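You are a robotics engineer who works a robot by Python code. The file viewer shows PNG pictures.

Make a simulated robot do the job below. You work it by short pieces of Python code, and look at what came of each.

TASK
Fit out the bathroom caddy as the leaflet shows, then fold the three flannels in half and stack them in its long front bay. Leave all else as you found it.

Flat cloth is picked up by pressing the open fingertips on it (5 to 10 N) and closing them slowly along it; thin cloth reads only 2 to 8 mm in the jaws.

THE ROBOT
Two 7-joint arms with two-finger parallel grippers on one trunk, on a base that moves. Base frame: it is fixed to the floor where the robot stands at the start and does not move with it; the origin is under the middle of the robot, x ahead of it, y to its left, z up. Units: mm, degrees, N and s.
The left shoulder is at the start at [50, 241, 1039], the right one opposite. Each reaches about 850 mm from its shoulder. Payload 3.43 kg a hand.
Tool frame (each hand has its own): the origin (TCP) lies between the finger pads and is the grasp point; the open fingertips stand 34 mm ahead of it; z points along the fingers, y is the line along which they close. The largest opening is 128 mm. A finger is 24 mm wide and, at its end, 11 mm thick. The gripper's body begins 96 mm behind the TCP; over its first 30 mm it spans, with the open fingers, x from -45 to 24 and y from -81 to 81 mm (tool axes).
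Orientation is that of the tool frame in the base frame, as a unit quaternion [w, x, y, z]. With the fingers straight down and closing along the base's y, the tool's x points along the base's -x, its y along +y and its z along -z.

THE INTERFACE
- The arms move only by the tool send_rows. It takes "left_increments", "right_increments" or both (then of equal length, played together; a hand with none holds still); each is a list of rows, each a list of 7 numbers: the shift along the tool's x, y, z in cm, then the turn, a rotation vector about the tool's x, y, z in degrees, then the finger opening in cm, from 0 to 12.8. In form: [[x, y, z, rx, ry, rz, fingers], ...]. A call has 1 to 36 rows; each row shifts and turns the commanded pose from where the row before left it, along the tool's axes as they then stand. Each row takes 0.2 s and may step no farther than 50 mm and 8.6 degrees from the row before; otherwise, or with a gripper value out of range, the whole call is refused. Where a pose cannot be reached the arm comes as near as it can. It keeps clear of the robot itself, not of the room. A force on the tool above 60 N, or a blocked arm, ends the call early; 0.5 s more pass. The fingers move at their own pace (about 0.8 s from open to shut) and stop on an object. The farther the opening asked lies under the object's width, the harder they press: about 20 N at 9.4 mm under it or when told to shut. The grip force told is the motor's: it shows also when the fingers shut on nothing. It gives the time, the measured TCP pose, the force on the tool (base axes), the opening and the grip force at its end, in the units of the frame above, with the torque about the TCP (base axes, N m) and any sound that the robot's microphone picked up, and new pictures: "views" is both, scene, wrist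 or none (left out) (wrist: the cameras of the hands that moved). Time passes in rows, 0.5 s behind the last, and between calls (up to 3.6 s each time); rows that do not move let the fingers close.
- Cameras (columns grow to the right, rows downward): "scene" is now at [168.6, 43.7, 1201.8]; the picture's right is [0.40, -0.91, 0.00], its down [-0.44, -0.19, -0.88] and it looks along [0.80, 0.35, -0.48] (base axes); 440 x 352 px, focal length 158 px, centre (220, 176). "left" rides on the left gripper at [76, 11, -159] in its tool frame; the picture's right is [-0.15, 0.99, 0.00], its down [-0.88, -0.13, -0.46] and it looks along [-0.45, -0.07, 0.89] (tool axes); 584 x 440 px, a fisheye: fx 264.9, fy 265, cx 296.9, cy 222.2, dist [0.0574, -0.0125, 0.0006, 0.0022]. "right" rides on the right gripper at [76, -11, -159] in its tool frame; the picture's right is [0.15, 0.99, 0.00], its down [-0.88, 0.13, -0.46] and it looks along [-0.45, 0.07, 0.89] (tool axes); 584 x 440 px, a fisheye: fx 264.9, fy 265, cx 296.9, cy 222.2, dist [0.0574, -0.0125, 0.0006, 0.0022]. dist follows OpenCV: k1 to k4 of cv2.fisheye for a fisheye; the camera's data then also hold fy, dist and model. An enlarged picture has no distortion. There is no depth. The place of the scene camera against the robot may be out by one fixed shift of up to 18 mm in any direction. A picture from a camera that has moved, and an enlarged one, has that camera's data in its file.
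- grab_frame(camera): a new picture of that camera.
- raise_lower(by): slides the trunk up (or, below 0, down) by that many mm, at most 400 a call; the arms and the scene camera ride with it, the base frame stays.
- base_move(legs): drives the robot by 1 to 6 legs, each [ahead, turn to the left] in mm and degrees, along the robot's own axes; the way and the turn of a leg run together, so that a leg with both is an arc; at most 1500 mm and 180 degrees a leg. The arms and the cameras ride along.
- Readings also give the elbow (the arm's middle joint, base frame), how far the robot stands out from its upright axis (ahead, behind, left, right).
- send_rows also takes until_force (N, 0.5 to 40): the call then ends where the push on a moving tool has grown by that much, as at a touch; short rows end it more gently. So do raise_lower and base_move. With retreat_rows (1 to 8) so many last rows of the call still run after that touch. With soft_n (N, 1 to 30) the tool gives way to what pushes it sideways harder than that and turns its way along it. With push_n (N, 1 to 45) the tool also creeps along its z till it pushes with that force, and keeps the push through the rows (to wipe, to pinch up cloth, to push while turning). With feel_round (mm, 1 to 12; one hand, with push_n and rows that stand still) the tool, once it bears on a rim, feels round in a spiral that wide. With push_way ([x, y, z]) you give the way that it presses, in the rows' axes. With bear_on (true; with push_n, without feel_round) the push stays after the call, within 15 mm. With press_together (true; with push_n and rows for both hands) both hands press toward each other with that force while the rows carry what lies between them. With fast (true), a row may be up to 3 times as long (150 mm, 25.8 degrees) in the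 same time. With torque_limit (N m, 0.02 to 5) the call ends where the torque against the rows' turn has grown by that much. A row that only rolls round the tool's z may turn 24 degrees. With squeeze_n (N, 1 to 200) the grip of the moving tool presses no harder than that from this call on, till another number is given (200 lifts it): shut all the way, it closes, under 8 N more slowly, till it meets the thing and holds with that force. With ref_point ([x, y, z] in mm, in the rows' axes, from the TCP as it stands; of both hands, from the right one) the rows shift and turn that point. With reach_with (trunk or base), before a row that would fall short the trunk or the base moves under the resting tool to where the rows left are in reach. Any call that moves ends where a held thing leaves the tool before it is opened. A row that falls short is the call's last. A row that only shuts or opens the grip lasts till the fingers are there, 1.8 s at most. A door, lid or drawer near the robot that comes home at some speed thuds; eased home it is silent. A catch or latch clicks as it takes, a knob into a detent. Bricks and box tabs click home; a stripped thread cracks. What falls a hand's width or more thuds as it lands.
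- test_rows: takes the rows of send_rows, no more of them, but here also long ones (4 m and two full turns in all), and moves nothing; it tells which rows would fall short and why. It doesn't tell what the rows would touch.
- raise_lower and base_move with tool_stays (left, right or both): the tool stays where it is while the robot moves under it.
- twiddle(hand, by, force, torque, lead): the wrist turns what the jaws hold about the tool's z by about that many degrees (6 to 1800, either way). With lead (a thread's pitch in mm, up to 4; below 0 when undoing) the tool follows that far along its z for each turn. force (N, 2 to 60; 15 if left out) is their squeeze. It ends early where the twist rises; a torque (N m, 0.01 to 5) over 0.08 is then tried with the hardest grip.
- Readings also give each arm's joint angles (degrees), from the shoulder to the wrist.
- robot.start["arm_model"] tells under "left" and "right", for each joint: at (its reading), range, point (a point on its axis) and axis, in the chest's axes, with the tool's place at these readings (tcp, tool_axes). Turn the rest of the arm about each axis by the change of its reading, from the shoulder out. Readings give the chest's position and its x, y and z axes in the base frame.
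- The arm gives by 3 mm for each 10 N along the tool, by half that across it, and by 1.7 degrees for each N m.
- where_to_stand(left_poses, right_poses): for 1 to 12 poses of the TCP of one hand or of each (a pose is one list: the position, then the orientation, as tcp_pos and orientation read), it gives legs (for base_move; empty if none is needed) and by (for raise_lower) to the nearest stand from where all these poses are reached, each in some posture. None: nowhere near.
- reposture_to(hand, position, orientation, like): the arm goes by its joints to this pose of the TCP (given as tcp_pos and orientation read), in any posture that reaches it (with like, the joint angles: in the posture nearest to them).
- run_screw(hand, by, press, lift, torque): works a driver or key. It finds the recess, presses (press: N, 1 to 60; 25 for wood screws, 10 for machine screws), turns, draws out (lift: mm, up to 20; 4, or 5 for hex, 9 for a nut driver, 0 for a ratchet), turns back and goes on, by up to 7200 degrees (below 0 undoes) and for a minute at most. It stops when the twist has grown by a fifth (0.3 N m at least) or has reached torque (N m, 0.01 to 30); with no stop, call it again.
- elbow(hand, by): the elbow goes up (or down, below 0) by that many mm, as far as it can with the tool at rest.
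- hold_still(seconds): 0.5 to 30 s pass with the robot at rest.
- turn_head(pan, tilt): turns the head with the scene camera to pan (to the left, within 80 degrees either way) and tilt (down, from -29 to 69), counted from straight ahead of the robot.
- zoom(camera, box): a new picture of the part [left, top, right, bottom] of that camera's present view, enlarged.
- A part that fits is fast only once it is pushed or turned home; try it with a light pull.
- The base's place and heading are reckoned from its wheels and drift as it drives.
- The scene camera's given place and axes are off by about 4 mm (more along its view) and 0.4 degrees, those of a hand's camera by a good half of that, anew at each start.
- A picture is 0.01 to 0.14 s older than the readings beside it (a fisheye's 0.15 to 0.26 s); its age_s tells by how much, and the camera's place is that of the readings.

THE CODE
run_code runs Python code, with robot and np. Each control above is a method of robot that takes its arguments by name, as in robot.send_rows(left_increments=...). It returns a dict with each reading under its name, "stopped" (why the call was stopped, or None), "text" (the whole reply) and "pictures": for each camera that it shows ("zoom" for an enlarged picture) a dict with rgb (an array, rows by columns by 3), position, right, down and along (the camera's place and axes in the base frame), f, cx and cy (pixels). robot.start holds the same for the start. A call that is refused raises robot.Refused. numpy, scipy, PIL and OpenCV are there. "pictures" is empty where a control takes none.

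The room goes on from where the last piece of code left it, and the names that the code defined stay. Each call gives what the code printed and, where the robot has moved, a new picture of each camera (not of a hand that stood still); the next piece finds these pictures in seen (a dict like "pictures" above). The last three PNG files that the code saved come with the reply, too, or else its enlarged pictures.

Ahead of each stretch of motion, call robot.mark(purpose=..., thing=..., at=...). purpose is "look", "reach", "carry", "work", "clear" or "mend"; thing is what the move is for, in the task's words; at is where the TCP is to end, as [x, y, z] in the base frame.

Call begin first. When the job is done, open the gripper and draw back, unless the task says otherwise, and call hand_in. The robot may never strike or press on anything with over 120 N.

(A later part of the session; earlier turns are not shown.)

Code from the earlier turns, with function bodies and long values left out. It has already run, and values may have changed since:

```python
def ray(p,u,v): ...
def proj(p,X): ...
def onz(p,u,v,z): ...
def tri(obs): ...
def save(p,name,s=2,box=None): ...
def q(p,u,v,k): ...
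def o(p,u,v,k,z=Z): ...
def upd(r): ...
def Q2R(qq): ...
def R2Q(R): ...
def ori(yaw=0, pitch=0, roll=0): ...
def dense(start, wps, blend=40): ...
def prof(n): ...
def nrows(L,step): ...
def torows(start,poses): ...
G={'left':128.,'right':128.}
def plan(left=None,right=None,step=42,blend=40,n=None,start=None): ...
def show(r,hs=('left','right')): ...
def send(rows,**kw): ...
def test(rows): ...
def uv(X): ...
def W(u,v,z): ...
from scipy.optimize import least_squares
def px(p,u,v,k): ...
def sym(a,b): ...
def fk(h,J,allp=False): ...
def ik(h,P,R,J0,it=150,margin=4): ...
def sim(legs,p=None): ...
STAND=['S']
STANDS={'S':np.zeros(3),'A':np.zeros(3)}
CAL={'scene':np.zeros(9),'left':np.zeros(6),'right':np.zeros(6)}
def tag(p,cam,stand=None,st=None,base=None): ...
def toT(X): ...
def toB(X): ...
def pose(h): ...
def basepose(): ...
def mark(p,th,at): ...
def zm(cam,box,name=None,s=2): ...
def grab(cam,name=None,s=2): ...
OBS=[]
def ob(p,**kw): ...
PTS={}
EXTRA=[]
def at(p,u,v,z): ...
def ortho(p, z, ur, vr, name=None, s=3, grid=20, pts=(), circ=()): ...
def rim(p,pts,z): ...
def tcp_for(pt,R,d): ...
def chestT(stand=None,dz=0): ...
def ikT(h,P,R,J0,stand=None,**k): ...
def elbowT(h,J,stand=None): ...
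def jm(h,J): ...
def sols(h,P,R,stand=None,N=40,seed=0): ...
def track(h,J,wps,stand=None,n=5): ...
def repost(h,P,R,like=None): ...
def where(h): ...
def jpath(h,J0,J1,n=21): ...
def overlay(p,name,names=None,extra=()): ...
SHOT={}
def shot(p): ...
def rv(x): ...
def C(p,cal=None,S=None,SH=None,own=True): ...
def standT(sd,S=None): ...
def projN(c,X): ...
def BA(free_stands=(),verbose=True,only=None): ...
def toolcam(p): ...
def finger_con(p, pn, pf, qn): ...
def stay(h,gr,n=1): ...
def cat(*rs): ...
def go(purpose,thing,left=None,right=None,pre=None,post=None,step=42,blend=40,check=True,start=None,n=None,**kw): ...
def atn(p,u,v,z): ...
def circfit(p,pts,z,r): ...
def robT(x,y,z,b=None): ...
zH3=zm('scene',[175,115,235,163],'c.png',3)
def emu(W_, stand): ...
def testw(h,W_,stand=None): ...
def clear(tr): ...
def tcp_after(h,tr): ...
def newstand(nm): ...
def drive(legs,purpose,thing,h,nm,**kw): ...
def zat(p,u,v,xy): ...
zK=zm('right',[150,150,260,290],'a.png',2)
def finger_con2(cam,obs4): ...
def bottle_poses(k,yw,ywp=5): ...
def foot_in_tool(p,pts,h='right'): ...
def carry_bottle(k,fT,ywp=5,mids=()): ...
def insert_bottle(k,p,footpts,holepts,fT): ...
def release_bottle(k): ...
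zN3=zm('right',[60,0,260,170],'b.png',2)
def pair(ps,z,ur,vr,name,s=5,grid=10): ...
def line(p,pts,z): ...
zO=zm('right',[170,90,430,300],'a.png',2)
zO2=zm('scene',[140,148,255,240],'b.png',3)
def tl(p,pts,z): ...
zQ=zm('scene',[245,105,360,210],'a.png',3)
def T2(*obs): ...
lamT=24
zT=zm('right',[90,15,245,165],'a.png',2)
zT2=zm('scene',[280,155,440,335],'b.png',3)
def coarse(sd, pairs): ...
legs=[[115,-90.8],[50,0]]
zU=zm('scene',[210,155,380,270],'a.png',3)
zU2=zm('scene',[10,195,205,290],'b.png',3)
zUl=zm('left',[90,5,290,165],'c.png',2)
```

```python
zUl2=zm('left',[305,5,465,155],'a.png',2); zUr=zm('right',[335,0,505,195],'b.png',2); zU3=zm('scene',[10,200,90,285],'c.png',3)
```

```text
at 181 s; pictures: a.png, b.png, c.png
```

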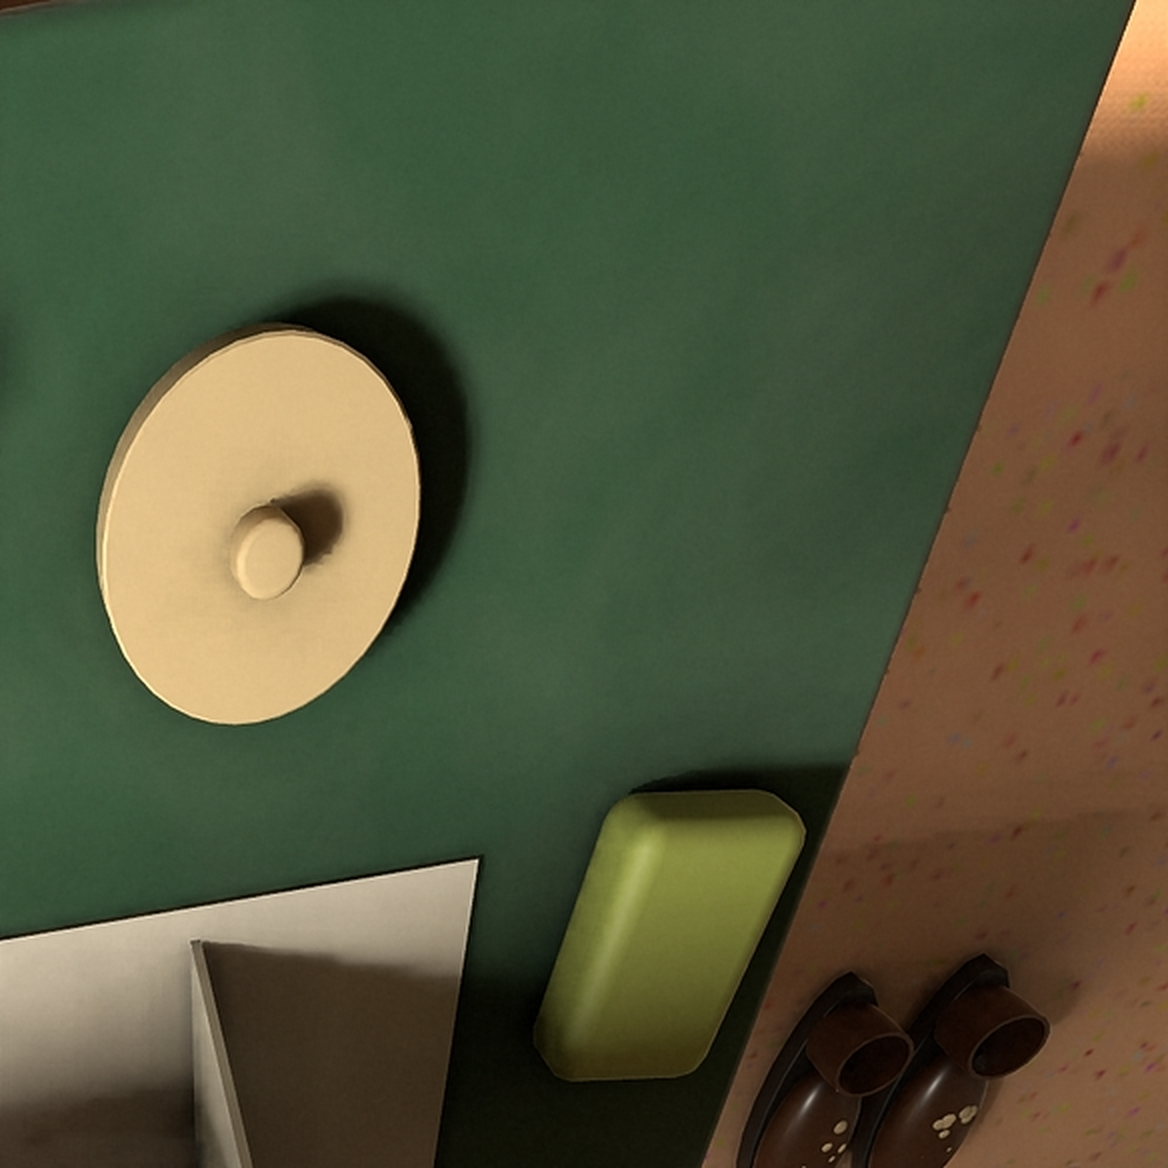

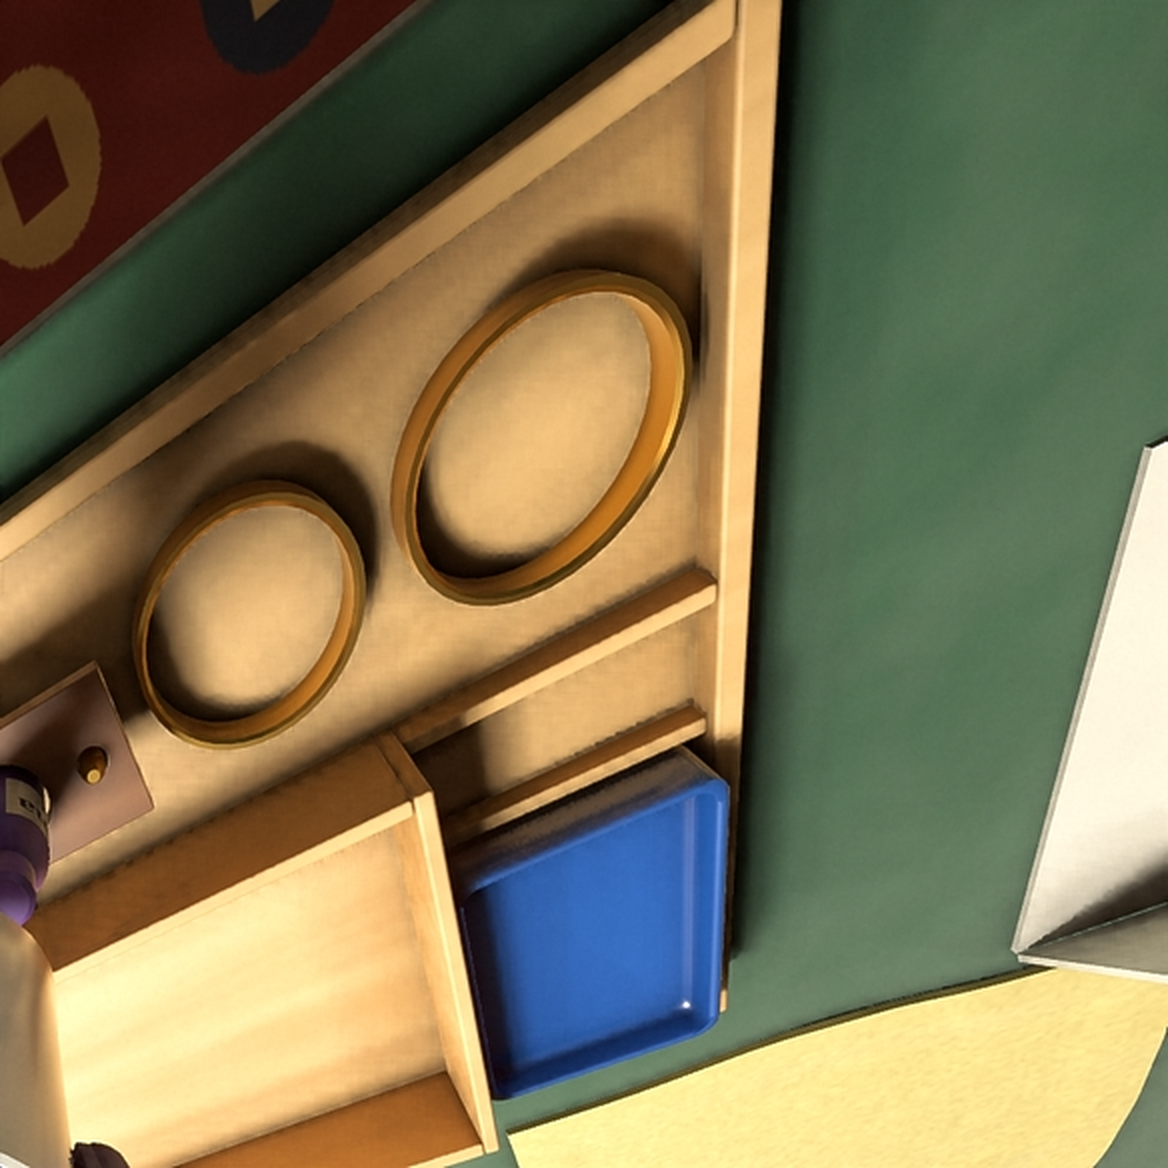

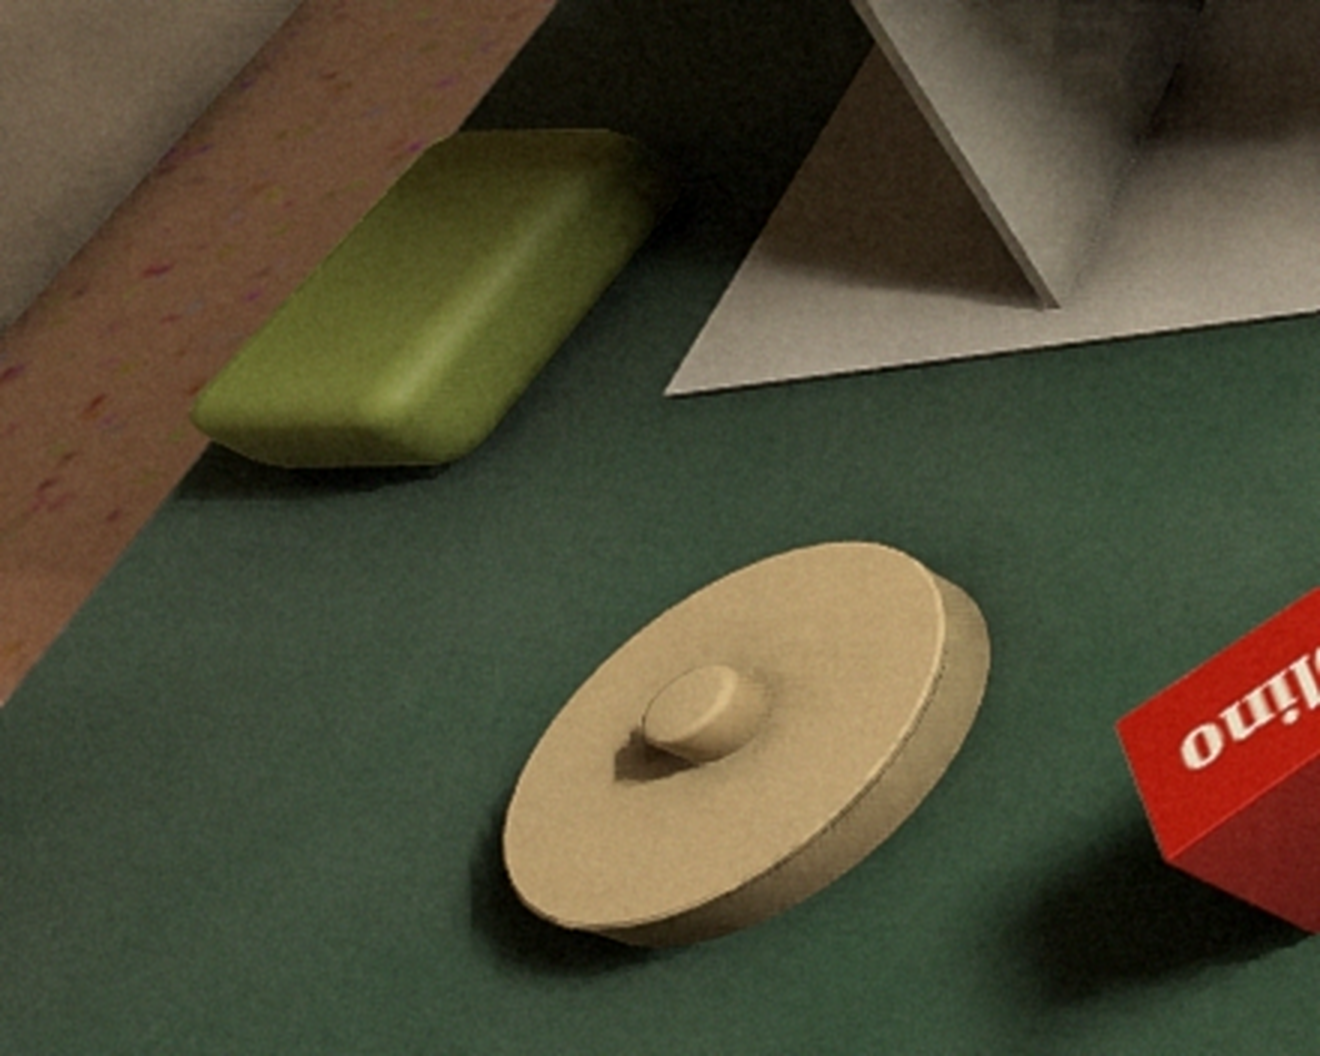

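```python
ob(zU,cFRt=(71,246),cFRh=(265,178),cFLt=(849,131),cMRt=(372,486),cRLt=(1259,739),cRRt=(180,887),p2=(661,594),d2=(146,557),d1=(129,472))
ob(zU2,knob1=(1156,520),knob2=(304,625),b1=(812,536),b2=(780,476),b3=(539,637),b4=(565,708),b1b=(864,587),b4b=(646,749),lfoot=(1240,332),lfoot2=(295,456))
ob(zUl,knob1=(422,764),b1=(773,730),b2=(873,811),b3=(1039,584),b4=(936,469),b4b=(959,438),lfoot=(554,1008))
ob(zUl2,knob2=(268,558),lfoot2=(479,860)); ob(zU3,knob2=(689,706),lfoot2=(664,396)); ob(zH3,knob2=(517,353))
ob(zUr,p2=(94,775),cMRt=(433,790),cFRh=(498,1149),lfoot=(1146,450))
coarse('R',[(zU,1259,739,PTS['cRLt']),(zU,71,246,PTS['cFRt']),(zU2,539,637,PTS['b3']),(zU,180,887,PTS['cRRt'])])
EXTRA.append(lambda P,c:[(P['knob1'][2]-P['knob2'][2])/.3])
BA(['B','R0','R'],only=['knob1','knob2','b1','b2','b3','b4','lfoot','lfoot2','s1','s2','cFRh','cMRt','cRRt','cFRt','cFLt','cRLt']); print(basepose())
pair([zUr,zU],825.7,(470,665),(-65,125),'a.png',s=3.4)
pair([zUl2,zU3],823,(410,550),(-680,-570),'b.png',s=5)
```

```text
coarse [-134.5   57.6   -5.6] 1.2906467164517608
cal {'scene': array([  5.72,  -3.79,  -7.33,   0.18,   0.33,  -0.45,   1.51,   5.13, -14.1 ]), 'left': array([-2.78,  0.57,  2.79,  0.22,  0.04, -0.15]), 'right': array([-1.35,  0.71,  0.17, -0.05,  0.05,  0.14])} stands {'B': array([-60.04,  61.05,   0.13]), 'R0': array([-124.34,   50.01,   -3.52]), 'R': array([-131.56,   59.16,   -5.57])}
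shots [('lA', array([ 1.08, -0.22,  0.16, -0.01, -0.13, -0.01])), ('lA', array([-0.38,  0.29,  0.11,  0.14,  0.22,  0.01])), ('lB', array([ 0.07,  0.29,  0.14,  0.14, -0.17, -0.16])), ('lR', array([ 0.64,  1.33, -0.12,  0.17, -0.12, -0.1 ])), ('rA', array([-0.13,  0.14, -0.  , -0.13, -0.06, -0.05])), ('rR', array([ 0.3 ,  1.38,  0.21,  0.06, -0.07, -0.11]))]
rms 0.78 bad [('cFLb', 'left', array([2.7, 0.4])), ('cRRt', 'left', array([-2.2,  1.4])), ('tRR', 'scene', array([-0.9, -2.3])), ('knob1', 'right', array([3. , 0.5])), ('cFLt', 'scene', array([-3.5,  0.2])), ('knob2', 'scene', array([2.6, 0.1])), ('b2', 'scene', array([-3.3, -0.3]))]
b1 [ 599.2 -315.7  851.8]; b2 [ 573.2 -335.7  851.7]; b3 [ 623.9 -402.3  851.6]; b4 [ 649.7 -382.3  852. ]; cFLt [359.8 342.5 861.4]; cFRh [360.4  40.6 861.6]; cFRt [360.8 -55.5 825.6]; cMRt [536.8  40.2 861.4]; cRLt [658.4 342.9 825.6]; cRRt [659.5 -54.6 825.3]; knob1 [ 598.1 -190.1  825.9]; knob2 [ 599.4 -509.1  826. ]; lfoot [ 499.6 -159.6  801.1]; lfoot2 [ 511.1 -580.7  799.5]; s1 [595.  319.5 846.3]; s2 [595.3 129.6 846.4]
[ 948.1 -117.  -179.4]
at 181 s; pictures: a.png, b.png
```

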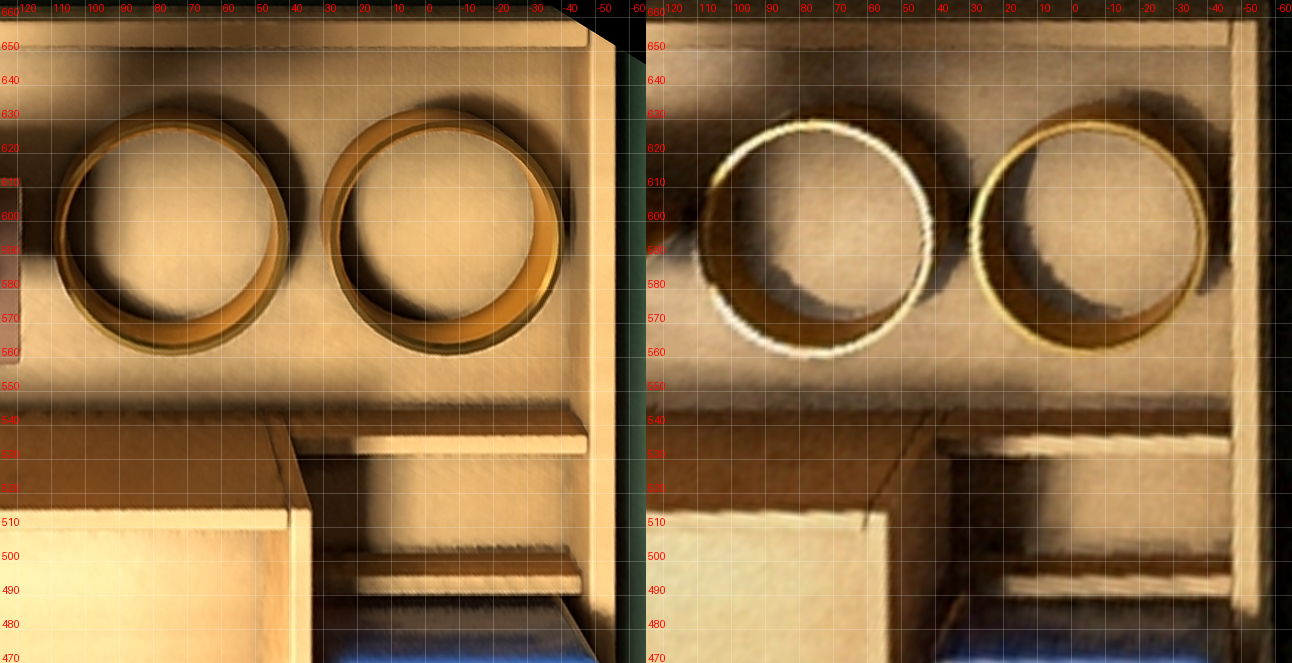

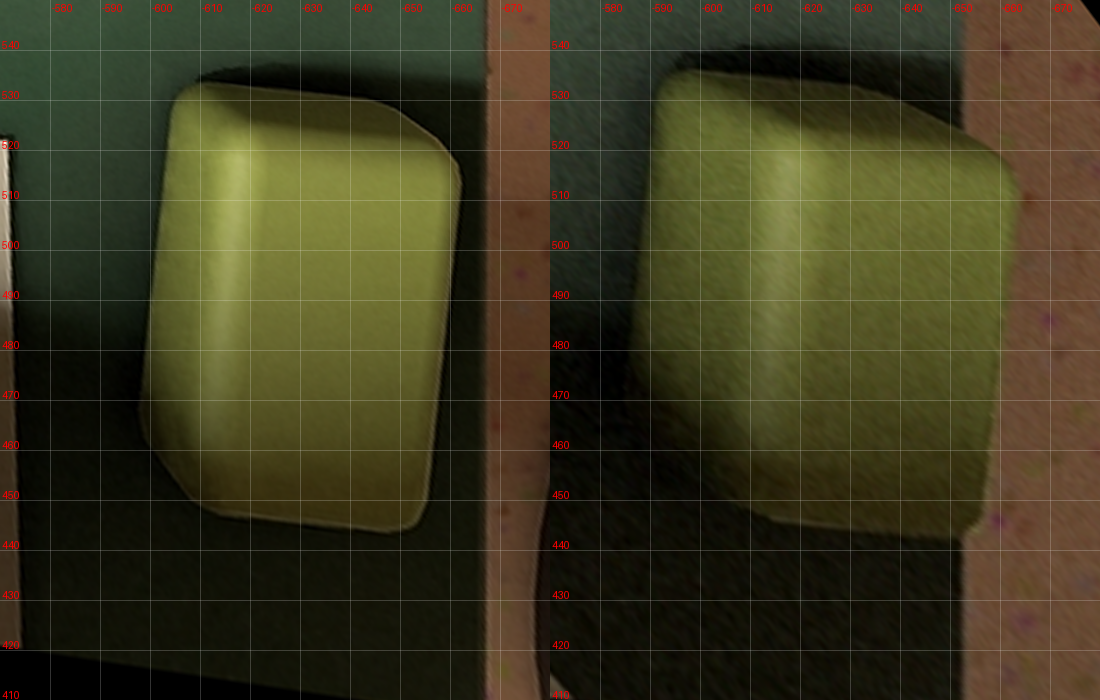

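```python
import inspect
SCS=[1.5]*3+[.1]*3
def BA(free_stands=(),verbose=True,only=None):
    names=sorted({o_[1] for o_ in OBS if sum(1 for x in OBS if x[1]==o_[1])>=2}); ni={n:i for i,n in enumerate(names)}
    obs=[o_ for o_ in OBS if o_[1] in names]
    for n in names:
        if n not in PTS: PTS[n]=tri([(C(p),u,v) for p,m,u,v in obs if m==n])[0]
    grp={}
    for p,n,u,v in obs: grp.setdefault(id(p),(p,[],[]))[1].append(ni[n]); grp[id(p)][2].append((u,v))
    grp=[(p,np.array(i),np.array(w)) for p,i,w in grp.values()]
    shots=sorted({shot(p) for p,_,_ in grp}); ns=len(shots); i0=21+3*len(free_stands); i1=i0+6*ns
    def unpack(x):
        cal={'scene':x[:9],'left':x[9:15],'right':x[15:21]}; S=dict(STANDS)
        for j,s_ in enumerate(free_stands): S[s_]=x[21+3*j:24+3*j]
        return cal,S,{k:x[i0+6*j:i0+6*j+6] for j,k in enumerate(shots)},x[i1:].reshape(-1,3)
    sig=np.r_[[3,3,4.5],[.35]*3,[10]*3,[1.8]*3,[.2]*3,[1.8]*3,[.2]*3]
    ssig=np.concatenate([SCS if k[0]=='scene' else [.6]*3+[.1]*3 for k in shots])
    def res(x,det=False):
        cal,S,SH,P=unpack(x); out=[]
        for p,i,w in grp:
            c=C(p,cal,S,SH); d=np.linalg.norm(P[i]-c['position'],axis=1)[:,None]
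            out.append((projN(c,P[i])-w)*d/c['f']/(.25+d*.0006))
        if det: return out
        e=np.concatenate(out).ravel(); e=np.sign(e)*np.sqrt(8*(np.sqrt(1+e*e/4)-1)); Pd=dict(zip(names,P))
        return np.r_[e,x[:21]/sig,x[i0:i1]/ssig,np.concatenate([np.atleast_1d(f(Pd,cal)) for f in EXTRA])]
    x0=np.r_[CAL['scene'],CAL['left'],CAL['right'],np.concatenate([STANDS[s_] for s_ in free_stands]) if free_stands else [],np.concatenate([SHOT[k] for k in shots]),np.concatenate([PTS[n] for n in names])]
    s_=least_squares(res,x0,x_scale='jac',max_nfev=12,ftol=1e-4); cal,S,SH,P=unpack(s_.x)
    CAL.update(cal);STANDS.update(S);SHOT.update(SH);PTS.update(dict(zip(names,P)))
    with np.printoptions(precision=2):
        print('cal',CAL); print('shots',[(k[0][0]+k[1],SHOT[k]) for k in shots if k[1]==STAND[0]])
    e=res(s_.x,True); print('rms %.2f'%np.sqrt(np.mean(np.square(np.concatenate(e)))),'bad',[(names[j],p['cam'],x) for (p,i,w),ee in zip(grp,e) for j,x in zip(i,ee) if np.linalg.norm(x)>3])
    if verbose: print('; '.join(n+' '+str(PTS[n]) for n in names if only is None or n in only))
BA(['B','R0','R'],only=['knob1','knob2','b1','b2','b3','b4','cFRh','cMRt','cRRt'])
bx=np.array([atn(zUl,u,v,852.3) for u,v in[(773,730),(873,811),(1039,584),(936,469)]]); BC=bx.mean(0); d=(bx[3]-bx[0]+bx[2]-bx[1])/2; by=np.degrees(np.arctan2(d[1],d[0])); print(bx,BC,by,np.linalg.norm(d))
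Rg=ori(by); g=np.r_[BC[:2],869]
print(testw('left',[([600,-380,1000],ori(245,8)),(g+[0,0,55],Rg),(g,Rg),(g+[0,0,65],Rg),([600,-110,945],ori(-75)),([512,-4,940],ori(-90)),([512,-4,881],ori(-90))]))
```

```text
cal {'scene': array([ 2.66, -0.07, -3.31,  0.16,  0.33, -0.44,  0.35,  2.47, -8.26]), 'left': array([-2.67,  0.77,  2.36,  0.23,  0.04, -0.11]), 'right': array([-0.93,  0.79, -0.55, -0.04,  0.05,  0.16])}
shots [('lR', array([ 0.33,  0.3 , -0.05,  0.02, -0.07, -0.03])), ('rR', array([-0.07,  0.25,  0.1 , -0.06, -0.03, -0.06])), ('sR', array([-1.67, -3.45,  0.08, -0.09, -0.03,  0.04]))]
rms 0.75 bad [('b2', 'scene', array([-3.3, -0.1]))]
b1 [ 598.4 -314.8  852.7]; b2 [ 572.5 -334.7  852.6]; b3 [ 623.1 -401.2  852.5]; b4 [ 648.9 -381.3  852.9]; cFRh [359.8  41.4 862. ]; cMRt [536.2  41.  861.8]; cRRt [658.6 -54.  825.8]; knob1 [ 597.3 -189.4  826.6]; knob2 [ 598.4 -508.   826.8]
[[ 597.4 -314.5  852.3]
 [ 571.5 -335.3  852.3]
 [ 621.7 -401.5  852.3]
 [ 648.  -381.2  852.3]] [ 609.7 -358.1  852.3] -52.795287725691814 83.36771079707778
every row is in reach
at 181 s; pictures: scene
```

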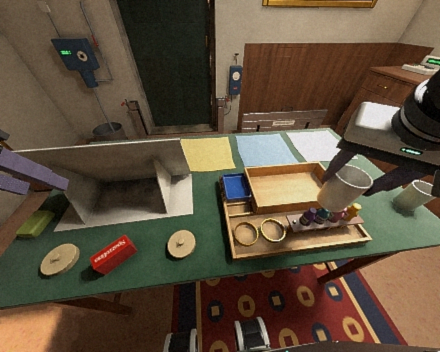

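```python
Pr,Rr=pose('right')
go('reach','red toothbrush box',left=[([612,-385,1015],ori(235,10),62),(g+[0,0,60],Rg,62),(g,Rg,58)],right=[([600,290,1040],ori(118,lamT),52)],post={**stay('left',21,2),**stay('right',52,2)},step=42,blend=40)
zV=zm('left',[190,110,410,300],'a.png',2); zV2=zm('scene',[210,155,380,270],'b.png',3)
```

```text
stopped: None t 186.3 base [1508.7, 203.5, -157.4] chest [1508.7, 201.4, 1138.5]
left tcp [1286.7, -149.4, 869.1] q [0.0, 0.264, 0.965, -0.002] F [-0.7, -1.0, -0.2] Tq [0.08, -0.17, 0.18] w 32.5 20.2 J [104.2, 60.8, -113.4, 130.6, -92.0, 77.3, 15.4] el [1505.0, -345.0, 1172.0]
right tcp [1033.8, 447.3, 1039.9] q [-0.072, 0.92, -0.332, -0.194] F [1.5, -0.8, -2.1] Tq [0.18, 0.19, -0.17] w 63.2 17.2 J [109.4, 80.7, -83.9, 131.3, -94.2, 115.6, -72.7] el [1193.0, 659.0, 1164.0]
  * left_mean force [-0.74, -0.98, -0.19]
  * right_mean force [1.5, -0.85, -2.29]
  * left joints allow a turn about the tool's z of [180.0, -150.0]
  * right joints allow a turn about the tool's z of [240.0, -100.0]
left T [ 609.9 -358.   869.1] yaw -52.7 pitch 0.1 ytilt -0.2 F [-1.  -0.7 -0.2]
right T [ 599.6  290.  1039.9] yaw 118.2 pitch 23.9 ytilt -0.2 F [ 1.1 -1.3 -2.1]
at 186 s; pictures: scene, right, left, a.png, b.png
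```

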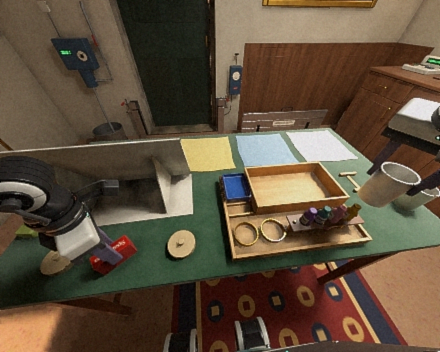

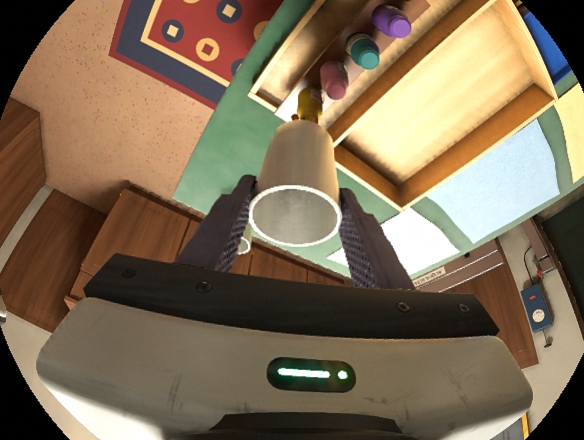

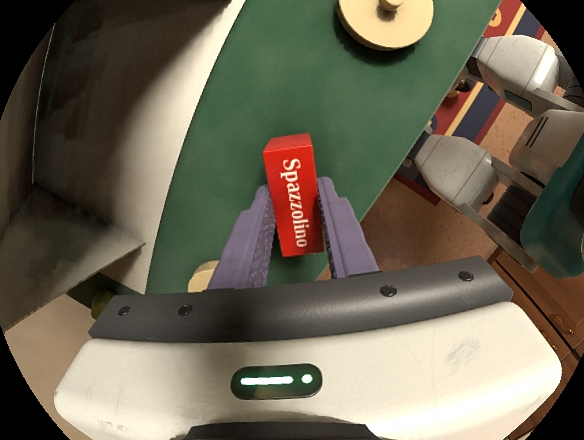

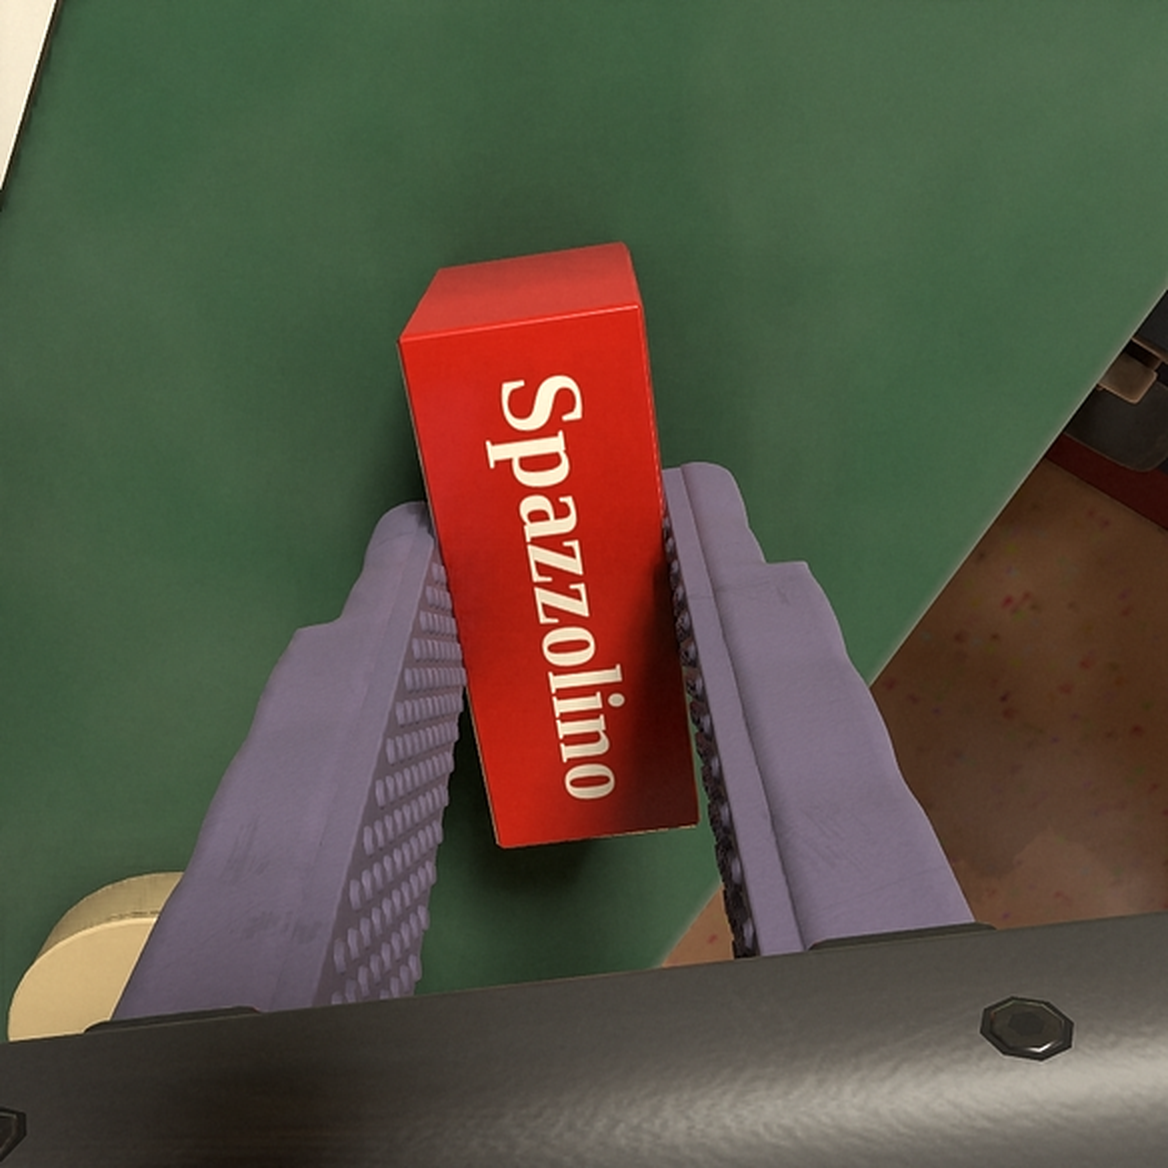

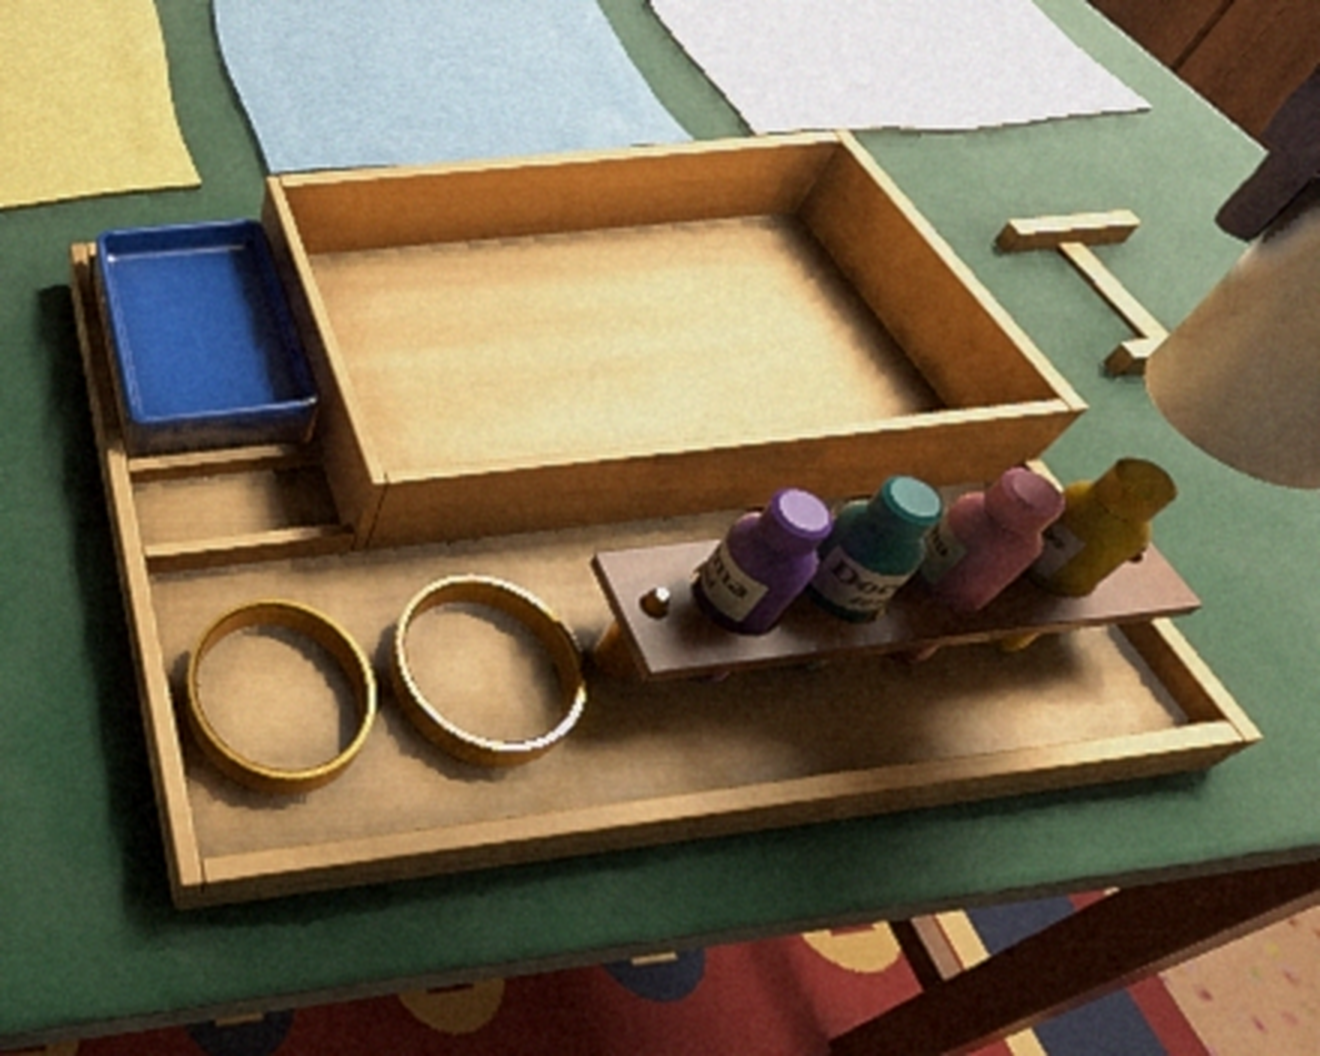

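```python
Pg,Rgm=pose('left')
top=tl(zV,[(399,343),(641,307),(699,825),(498,848)],852.5); bot=tl(zV,[(440,268),(626,241)],800); print(top,bot)
bT=np.array([top[:,0].mean(),0,Pg[2]-799.8]); Rp_=ori(-90); pl=np.array([512,-3.2,811.5])-Rp_.apply(bT); print(pl)
go('carry','red toothbrush box',left=[(Pg+[0,5,60],Rgm,21),([600,-105,942],ori(-75),21),(pl+[0,-6,64],Rp_,21),(pl+[0,0,55],Rp_,21)],step=40,blend=45)
zW=zm('left',[170,90,430,300],'a.png',2); zW2=zm('scene',[210,165,290,230],'b.png',3)
```

```text
[[ 40.4 -16.2  16.6]
 [ 40.4  16.6  16.5]
 [-42.5  16.3  16.6]
 [-42.3 -16.8  16.7]] [[ 41.8 -15.2  69.1]
 [ 41.6  16.8  69. ]]
[512.   -2.2 880.8]
stopped: None t 189.6 base [1508.7, 203.5, -157.4] chest [1508.7, 201.4, 1139.3]
left tcp [1063.2, 144.4, 936.5] q [-0.001, 0.559, 0.829, 0.002] F [0.7, 0.0, -0.2] Tq [0.06, -0.04, 0.18] w 32.5 20.0 J [100.8, -9.7, -97.7, 68.5, -76.4, 85.0, -13.7] el [1254.0, -89.0, 1193.0]
  * left joints allow a turn about the tool's z of [150.0, -190.0]
left T [513.1  -1.8 936.5] yaw -90.0 pitch -0.2 ytilt 0.1 F [ 0.6 -0.3 -0.2]
at 190 s; pictures: scene, left, a.png, b.png
```

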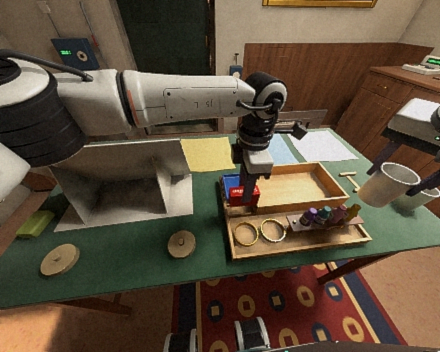

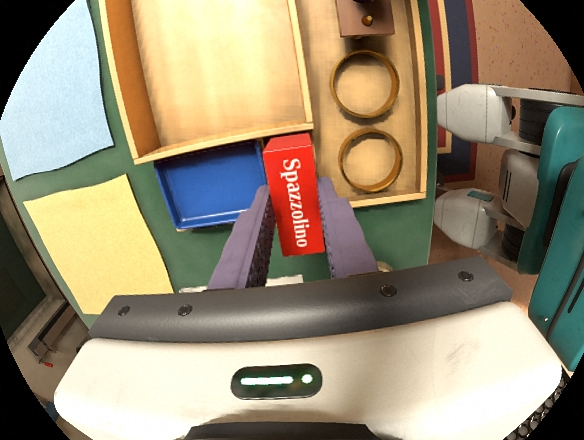

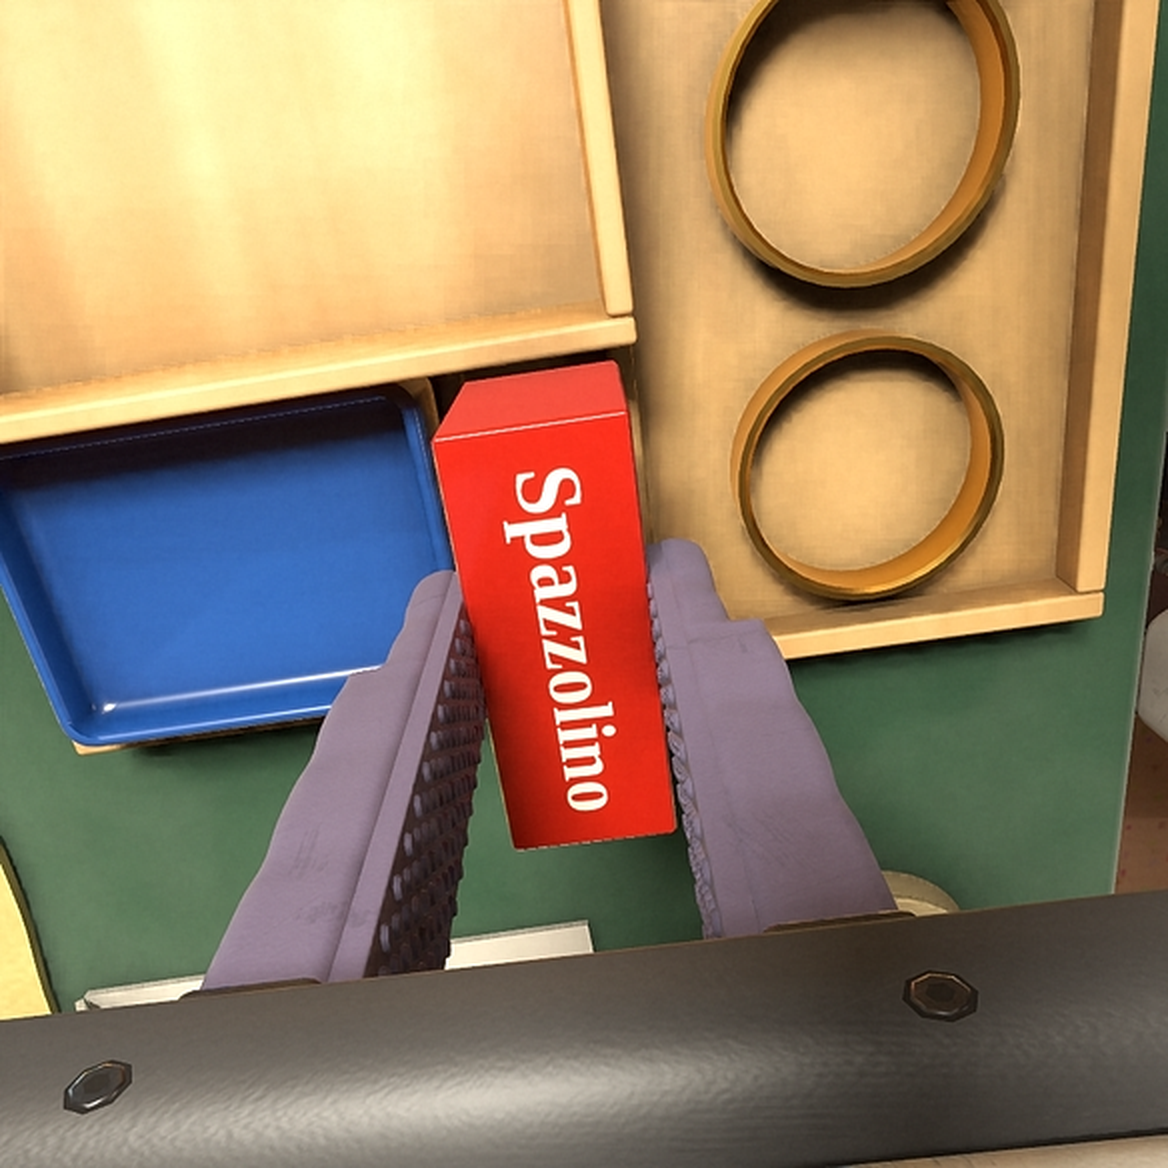

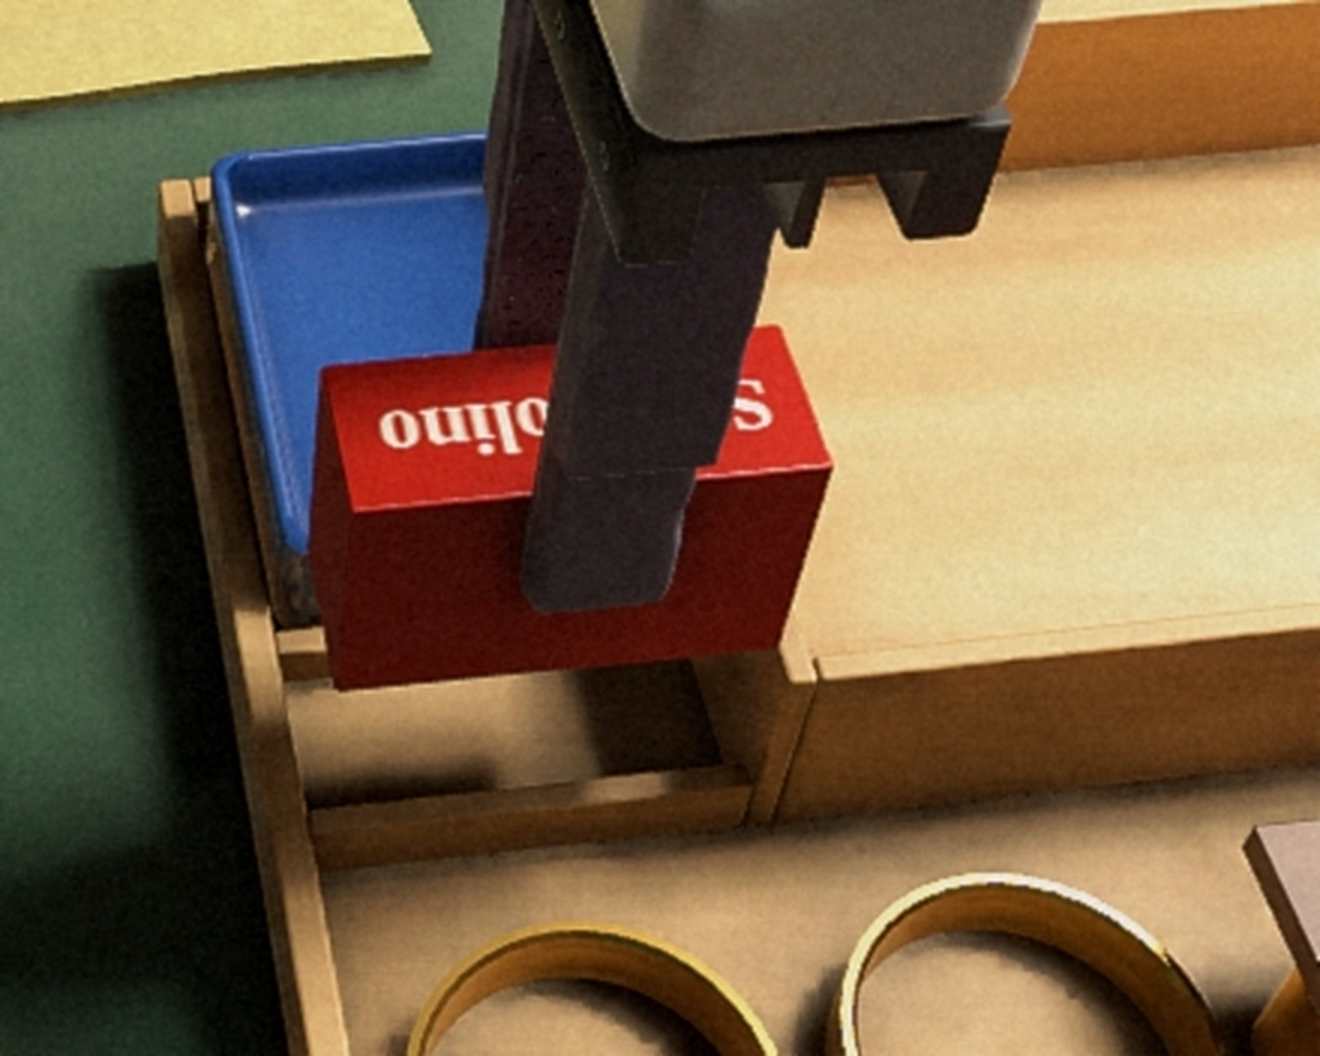

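```python
P,R=pose('left'); zb=P[2]-bT[2]
w=atn(zW,637,342,861.8); w0=atn(zW,0,443,861.8); e1,e2=atn(zW,468,381,zb+.3),atn(zW,614,360,zb+.3); f1,f2=atn(zW,515,850,zb+52.6),atn(zW,677,832,zb+52.6)
print(w,w0,e1,e2,f1,f2,atn(zW,1103,616,825.7),atn(zW,1102,592,825.7))
cen=(e1+e2+f1+f2)/4; want=np.array([w[0]-24.3,w[1]-44]); d=want-cen[:2]; print(cen,want,d)
assert np.linalg.norm(d)<4
go('carry','red toothbrush box',left=[(P+[d[0],d[1],-4],R,21),(np.r_[P[:2]+d,878.6],R,21)],step=5,blend=3,until_force=5)
zW2=zm('scene',[210,165,290,230],'b.png',2)
```

```text
[535.   41.9 861.8] [391.8  41.3 861.8] [498.5  40.1 867.5] [529.6  39.8 867.5] [496.8 -44.2 919.8] [529.8 -44.6 919.8] [656.7 -53.1 825.7] [655.8 -45.8 825.7]
[513.7  -2.2 893.6] [510.7  -2.1] [-2.9  0.1]
stopped: None t 192.5 base [1508.7, 203.5, -157.4] chest [1508.9, 201.4, 1139.4]
left tcp [1060.1, 142.9, 881.1] q [0.0, 0.558, 0.83, 0.001] F [-0.4, 0.1, 5.3] Tq [-0.13, -0.33, 0.25] w 32.5 20.4 J [95.4, -10.4, -101.7, 67.8, -80.1, 80.3, -13.8] el [1249.0, -87.0, 1164.0]
  * left joints allow a turn about the tool's z of [150.0, -190.0]
left T [509.7  -2.  881.1] yaw -89.9 pitch -0.1 ytilt 0.1 F [-0.3  0.2  5.3]
at 193 s; pictures: scene, left, b.png
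```

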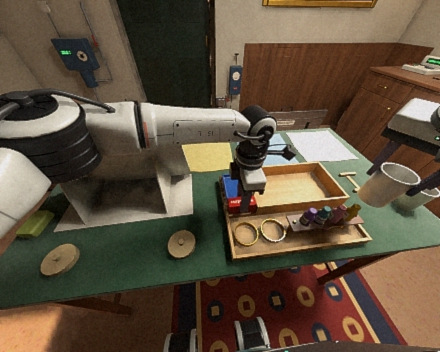

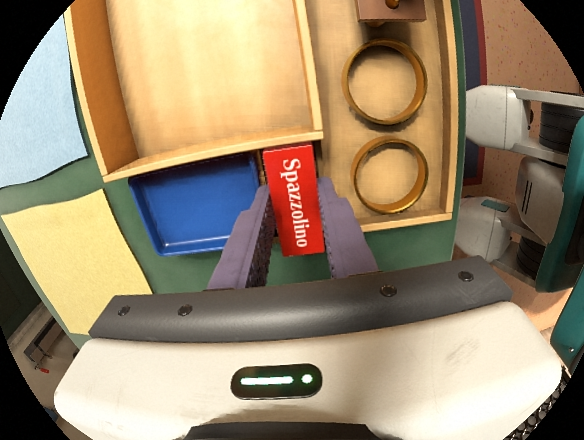

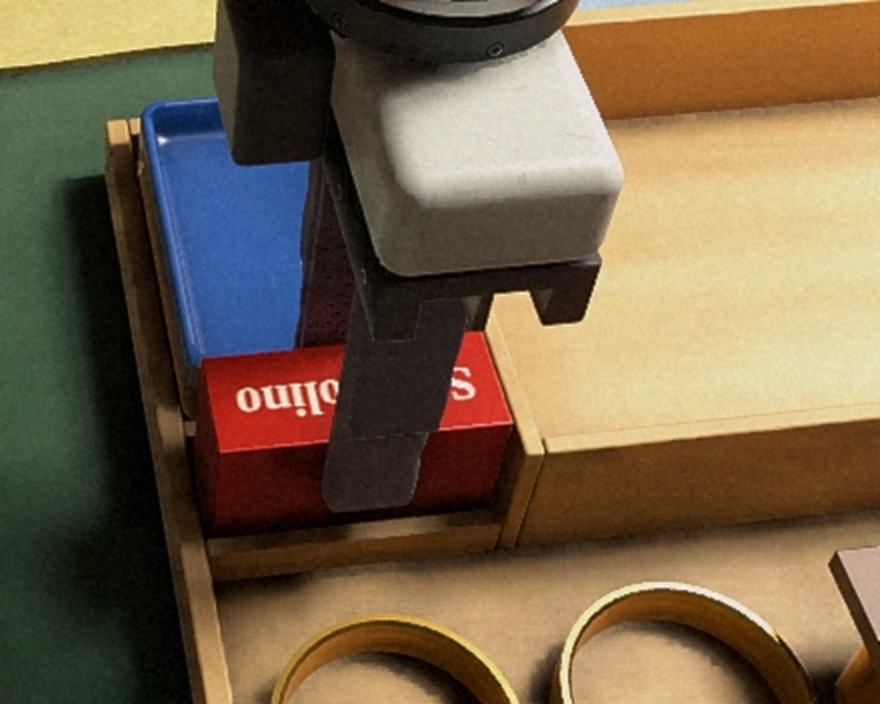

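```python
for z in(810,814,818,822): print(z,[atn(zO,u,v,z)[:2] for u,v in[(330,760),(740,803)]],'rim',atn(zO,330,788,831)[:2],atn(zO,740,839,831)[:2])
def silh(p,u,v,axis,val):
    o_,d=ray(C(p),(u+.5)/p['k']-.5,(v+.5)/p['k']-.5); return o_+d*(val-o_[axis])/d[axis]
# fit a rounded box to the soap's outline in three pictures
def sdf(X,q):
    c,s=np.cos(np.radians(q[2])),np.sin(np.radians(q[2])); d=X-[q[0],q[1],799.8+q[5]/2]; L=np.c_[d[:,0]*c+d[:,1]*s,-d[:,0]*s+d[:,1]*c,d[:,2]]
    e=np.abs(L)-(q[3:6]/2-q[6]); return np.linalg.norm(np.maximum(e,0),axis=1)+np.minimum(e.max(1),0)-q[6]
outl=[(zUl2,[(650,792),(750,790),(803,825),(790,870),(715,1045),(670,1078),(580,1081),(534,1040),(560,945),(605,820)]),(zU3,[(470,131),(600,129),(640,228),(490,432),(430,465),(300,467),(192,415),(240,352),(410,165)]),(zH3,[(790,229),(835,231),(750,290),(770,331),(810,332),(760,252)])]
rays=[ray(C(p),(u+.5)/p['k']-.5,(v+.5)/p['k']-.5) for p,pts in outl for u,v in pts]
def f(q):
    out=[]
    for o_,d in rays:
        t=(np.array([q[0],q[1],812])-o_)@d+np.linspace(-60,60,481); out.append(sdf(o_+t[:,None]*d,q).min())
    return np.array(out)
s_=least_squares(f,[484,-634,-5.5,78,50,25,5.]); SO=s_.x; print(SO,np.abs(s_.fun).max())
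```

```text
810 [array([ 104.5, -319.1]), array([ 102.4, -413.3])] rim [ 110.2 -323.3] [ 106.2 -409.3]
814 [array([ 106.8, -319.9]), array([ 104.8, -412.2])] rim [ 110.2 -323.3] [ 106.2 -409.3]
818 [array([ 109.2, -320.7]), array([ 107.2, -411.2])] rim [ 110.2 -323.3] [ 106.2 -409.3]
822 [array([ 111.6, -321.5]), array([ 109.6, -410.1])] rim [ 110.2 -323.3] [ 106.2 -409.3]
[ 482.5 -634.1   -4.8   80.5   50.3   27.4    7.4] 1.2807081341969022
at 193 s; pictures: none, as the robot has not moved
```

```python
P,R=pose('left'); G['left']=46
go('clear','red toothbrush box',left=[(P+[6,-4,52],R,50)],pre=stay('left',44,2),step=26)
Rg=ori(180-5.2,20); g=tcp_for([482.8,-634.1,814],Rg,29.7)
W_=[([610,-110,955],ori(255,5),65),([620,-540,950],ori(185,18),76),(g+[32,0,75],Rg,76),(g,Rg,74)]
go('reach','soap',left=W_,post=stay('left',38,2),step=44,blend=40)
zX=zm('left',[170,90,430,300],'a.png',2)
```

```text
stopped: None t 195.0 base [1508.7, 203.5, -157.4] chest [1508.8, 201.4, 1139.3]
left tcp [1067.6, 141.4, 930.9] q [-0.001, 0.559, 0.829, 0.001] F [-0.6, -0.2, -2.0] Tq [-0.08, -0.23, -0.11] w 50.5 0.1 J [100.3, -8.6, -97.9, 70.7, -77.2, 84.3, -12.6] el [1254.0, -95.0, 1191.0]
  * left joints allow a turn about the tool's z of [160.0, -190.0]
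left T [516.1  -6.3 930.9] yaw -90.0 pitch -0.2 ytilt 0.0 F [-0.6  0.  -2. ]
left hand would fall short: row 18 (row 18: joint 7 at its end (1 is at the shoulder); short by 30.0 mm and 1.0 degrees; another posture of the arm reaches the last pose; with reach_with the robot looks for a place from which the rows are in reach)
Traceback (most recent call last):
  File "code77", line 6, in <module>
    go('reach','soap',left=W_,post=stay('left',38,2),step=44,blend=40)
    ~~^^^^^^^^^^^^^^^^^^^^^^^^^^^^^^^^^^^^^^^^^^^^^^^^^^^^^^^^^^^^^^^^
  File "code33", line 8, in go
    if 'every row' not in t['text']: print(t['text']); raise RuntimeError('not in reach')
                                                       ^^^^^^^^^^^^^^^^^^^^^^^^^^^^^^^^^^
RuntimeError: not in reach
at 195 s; pictures: scene, left
```

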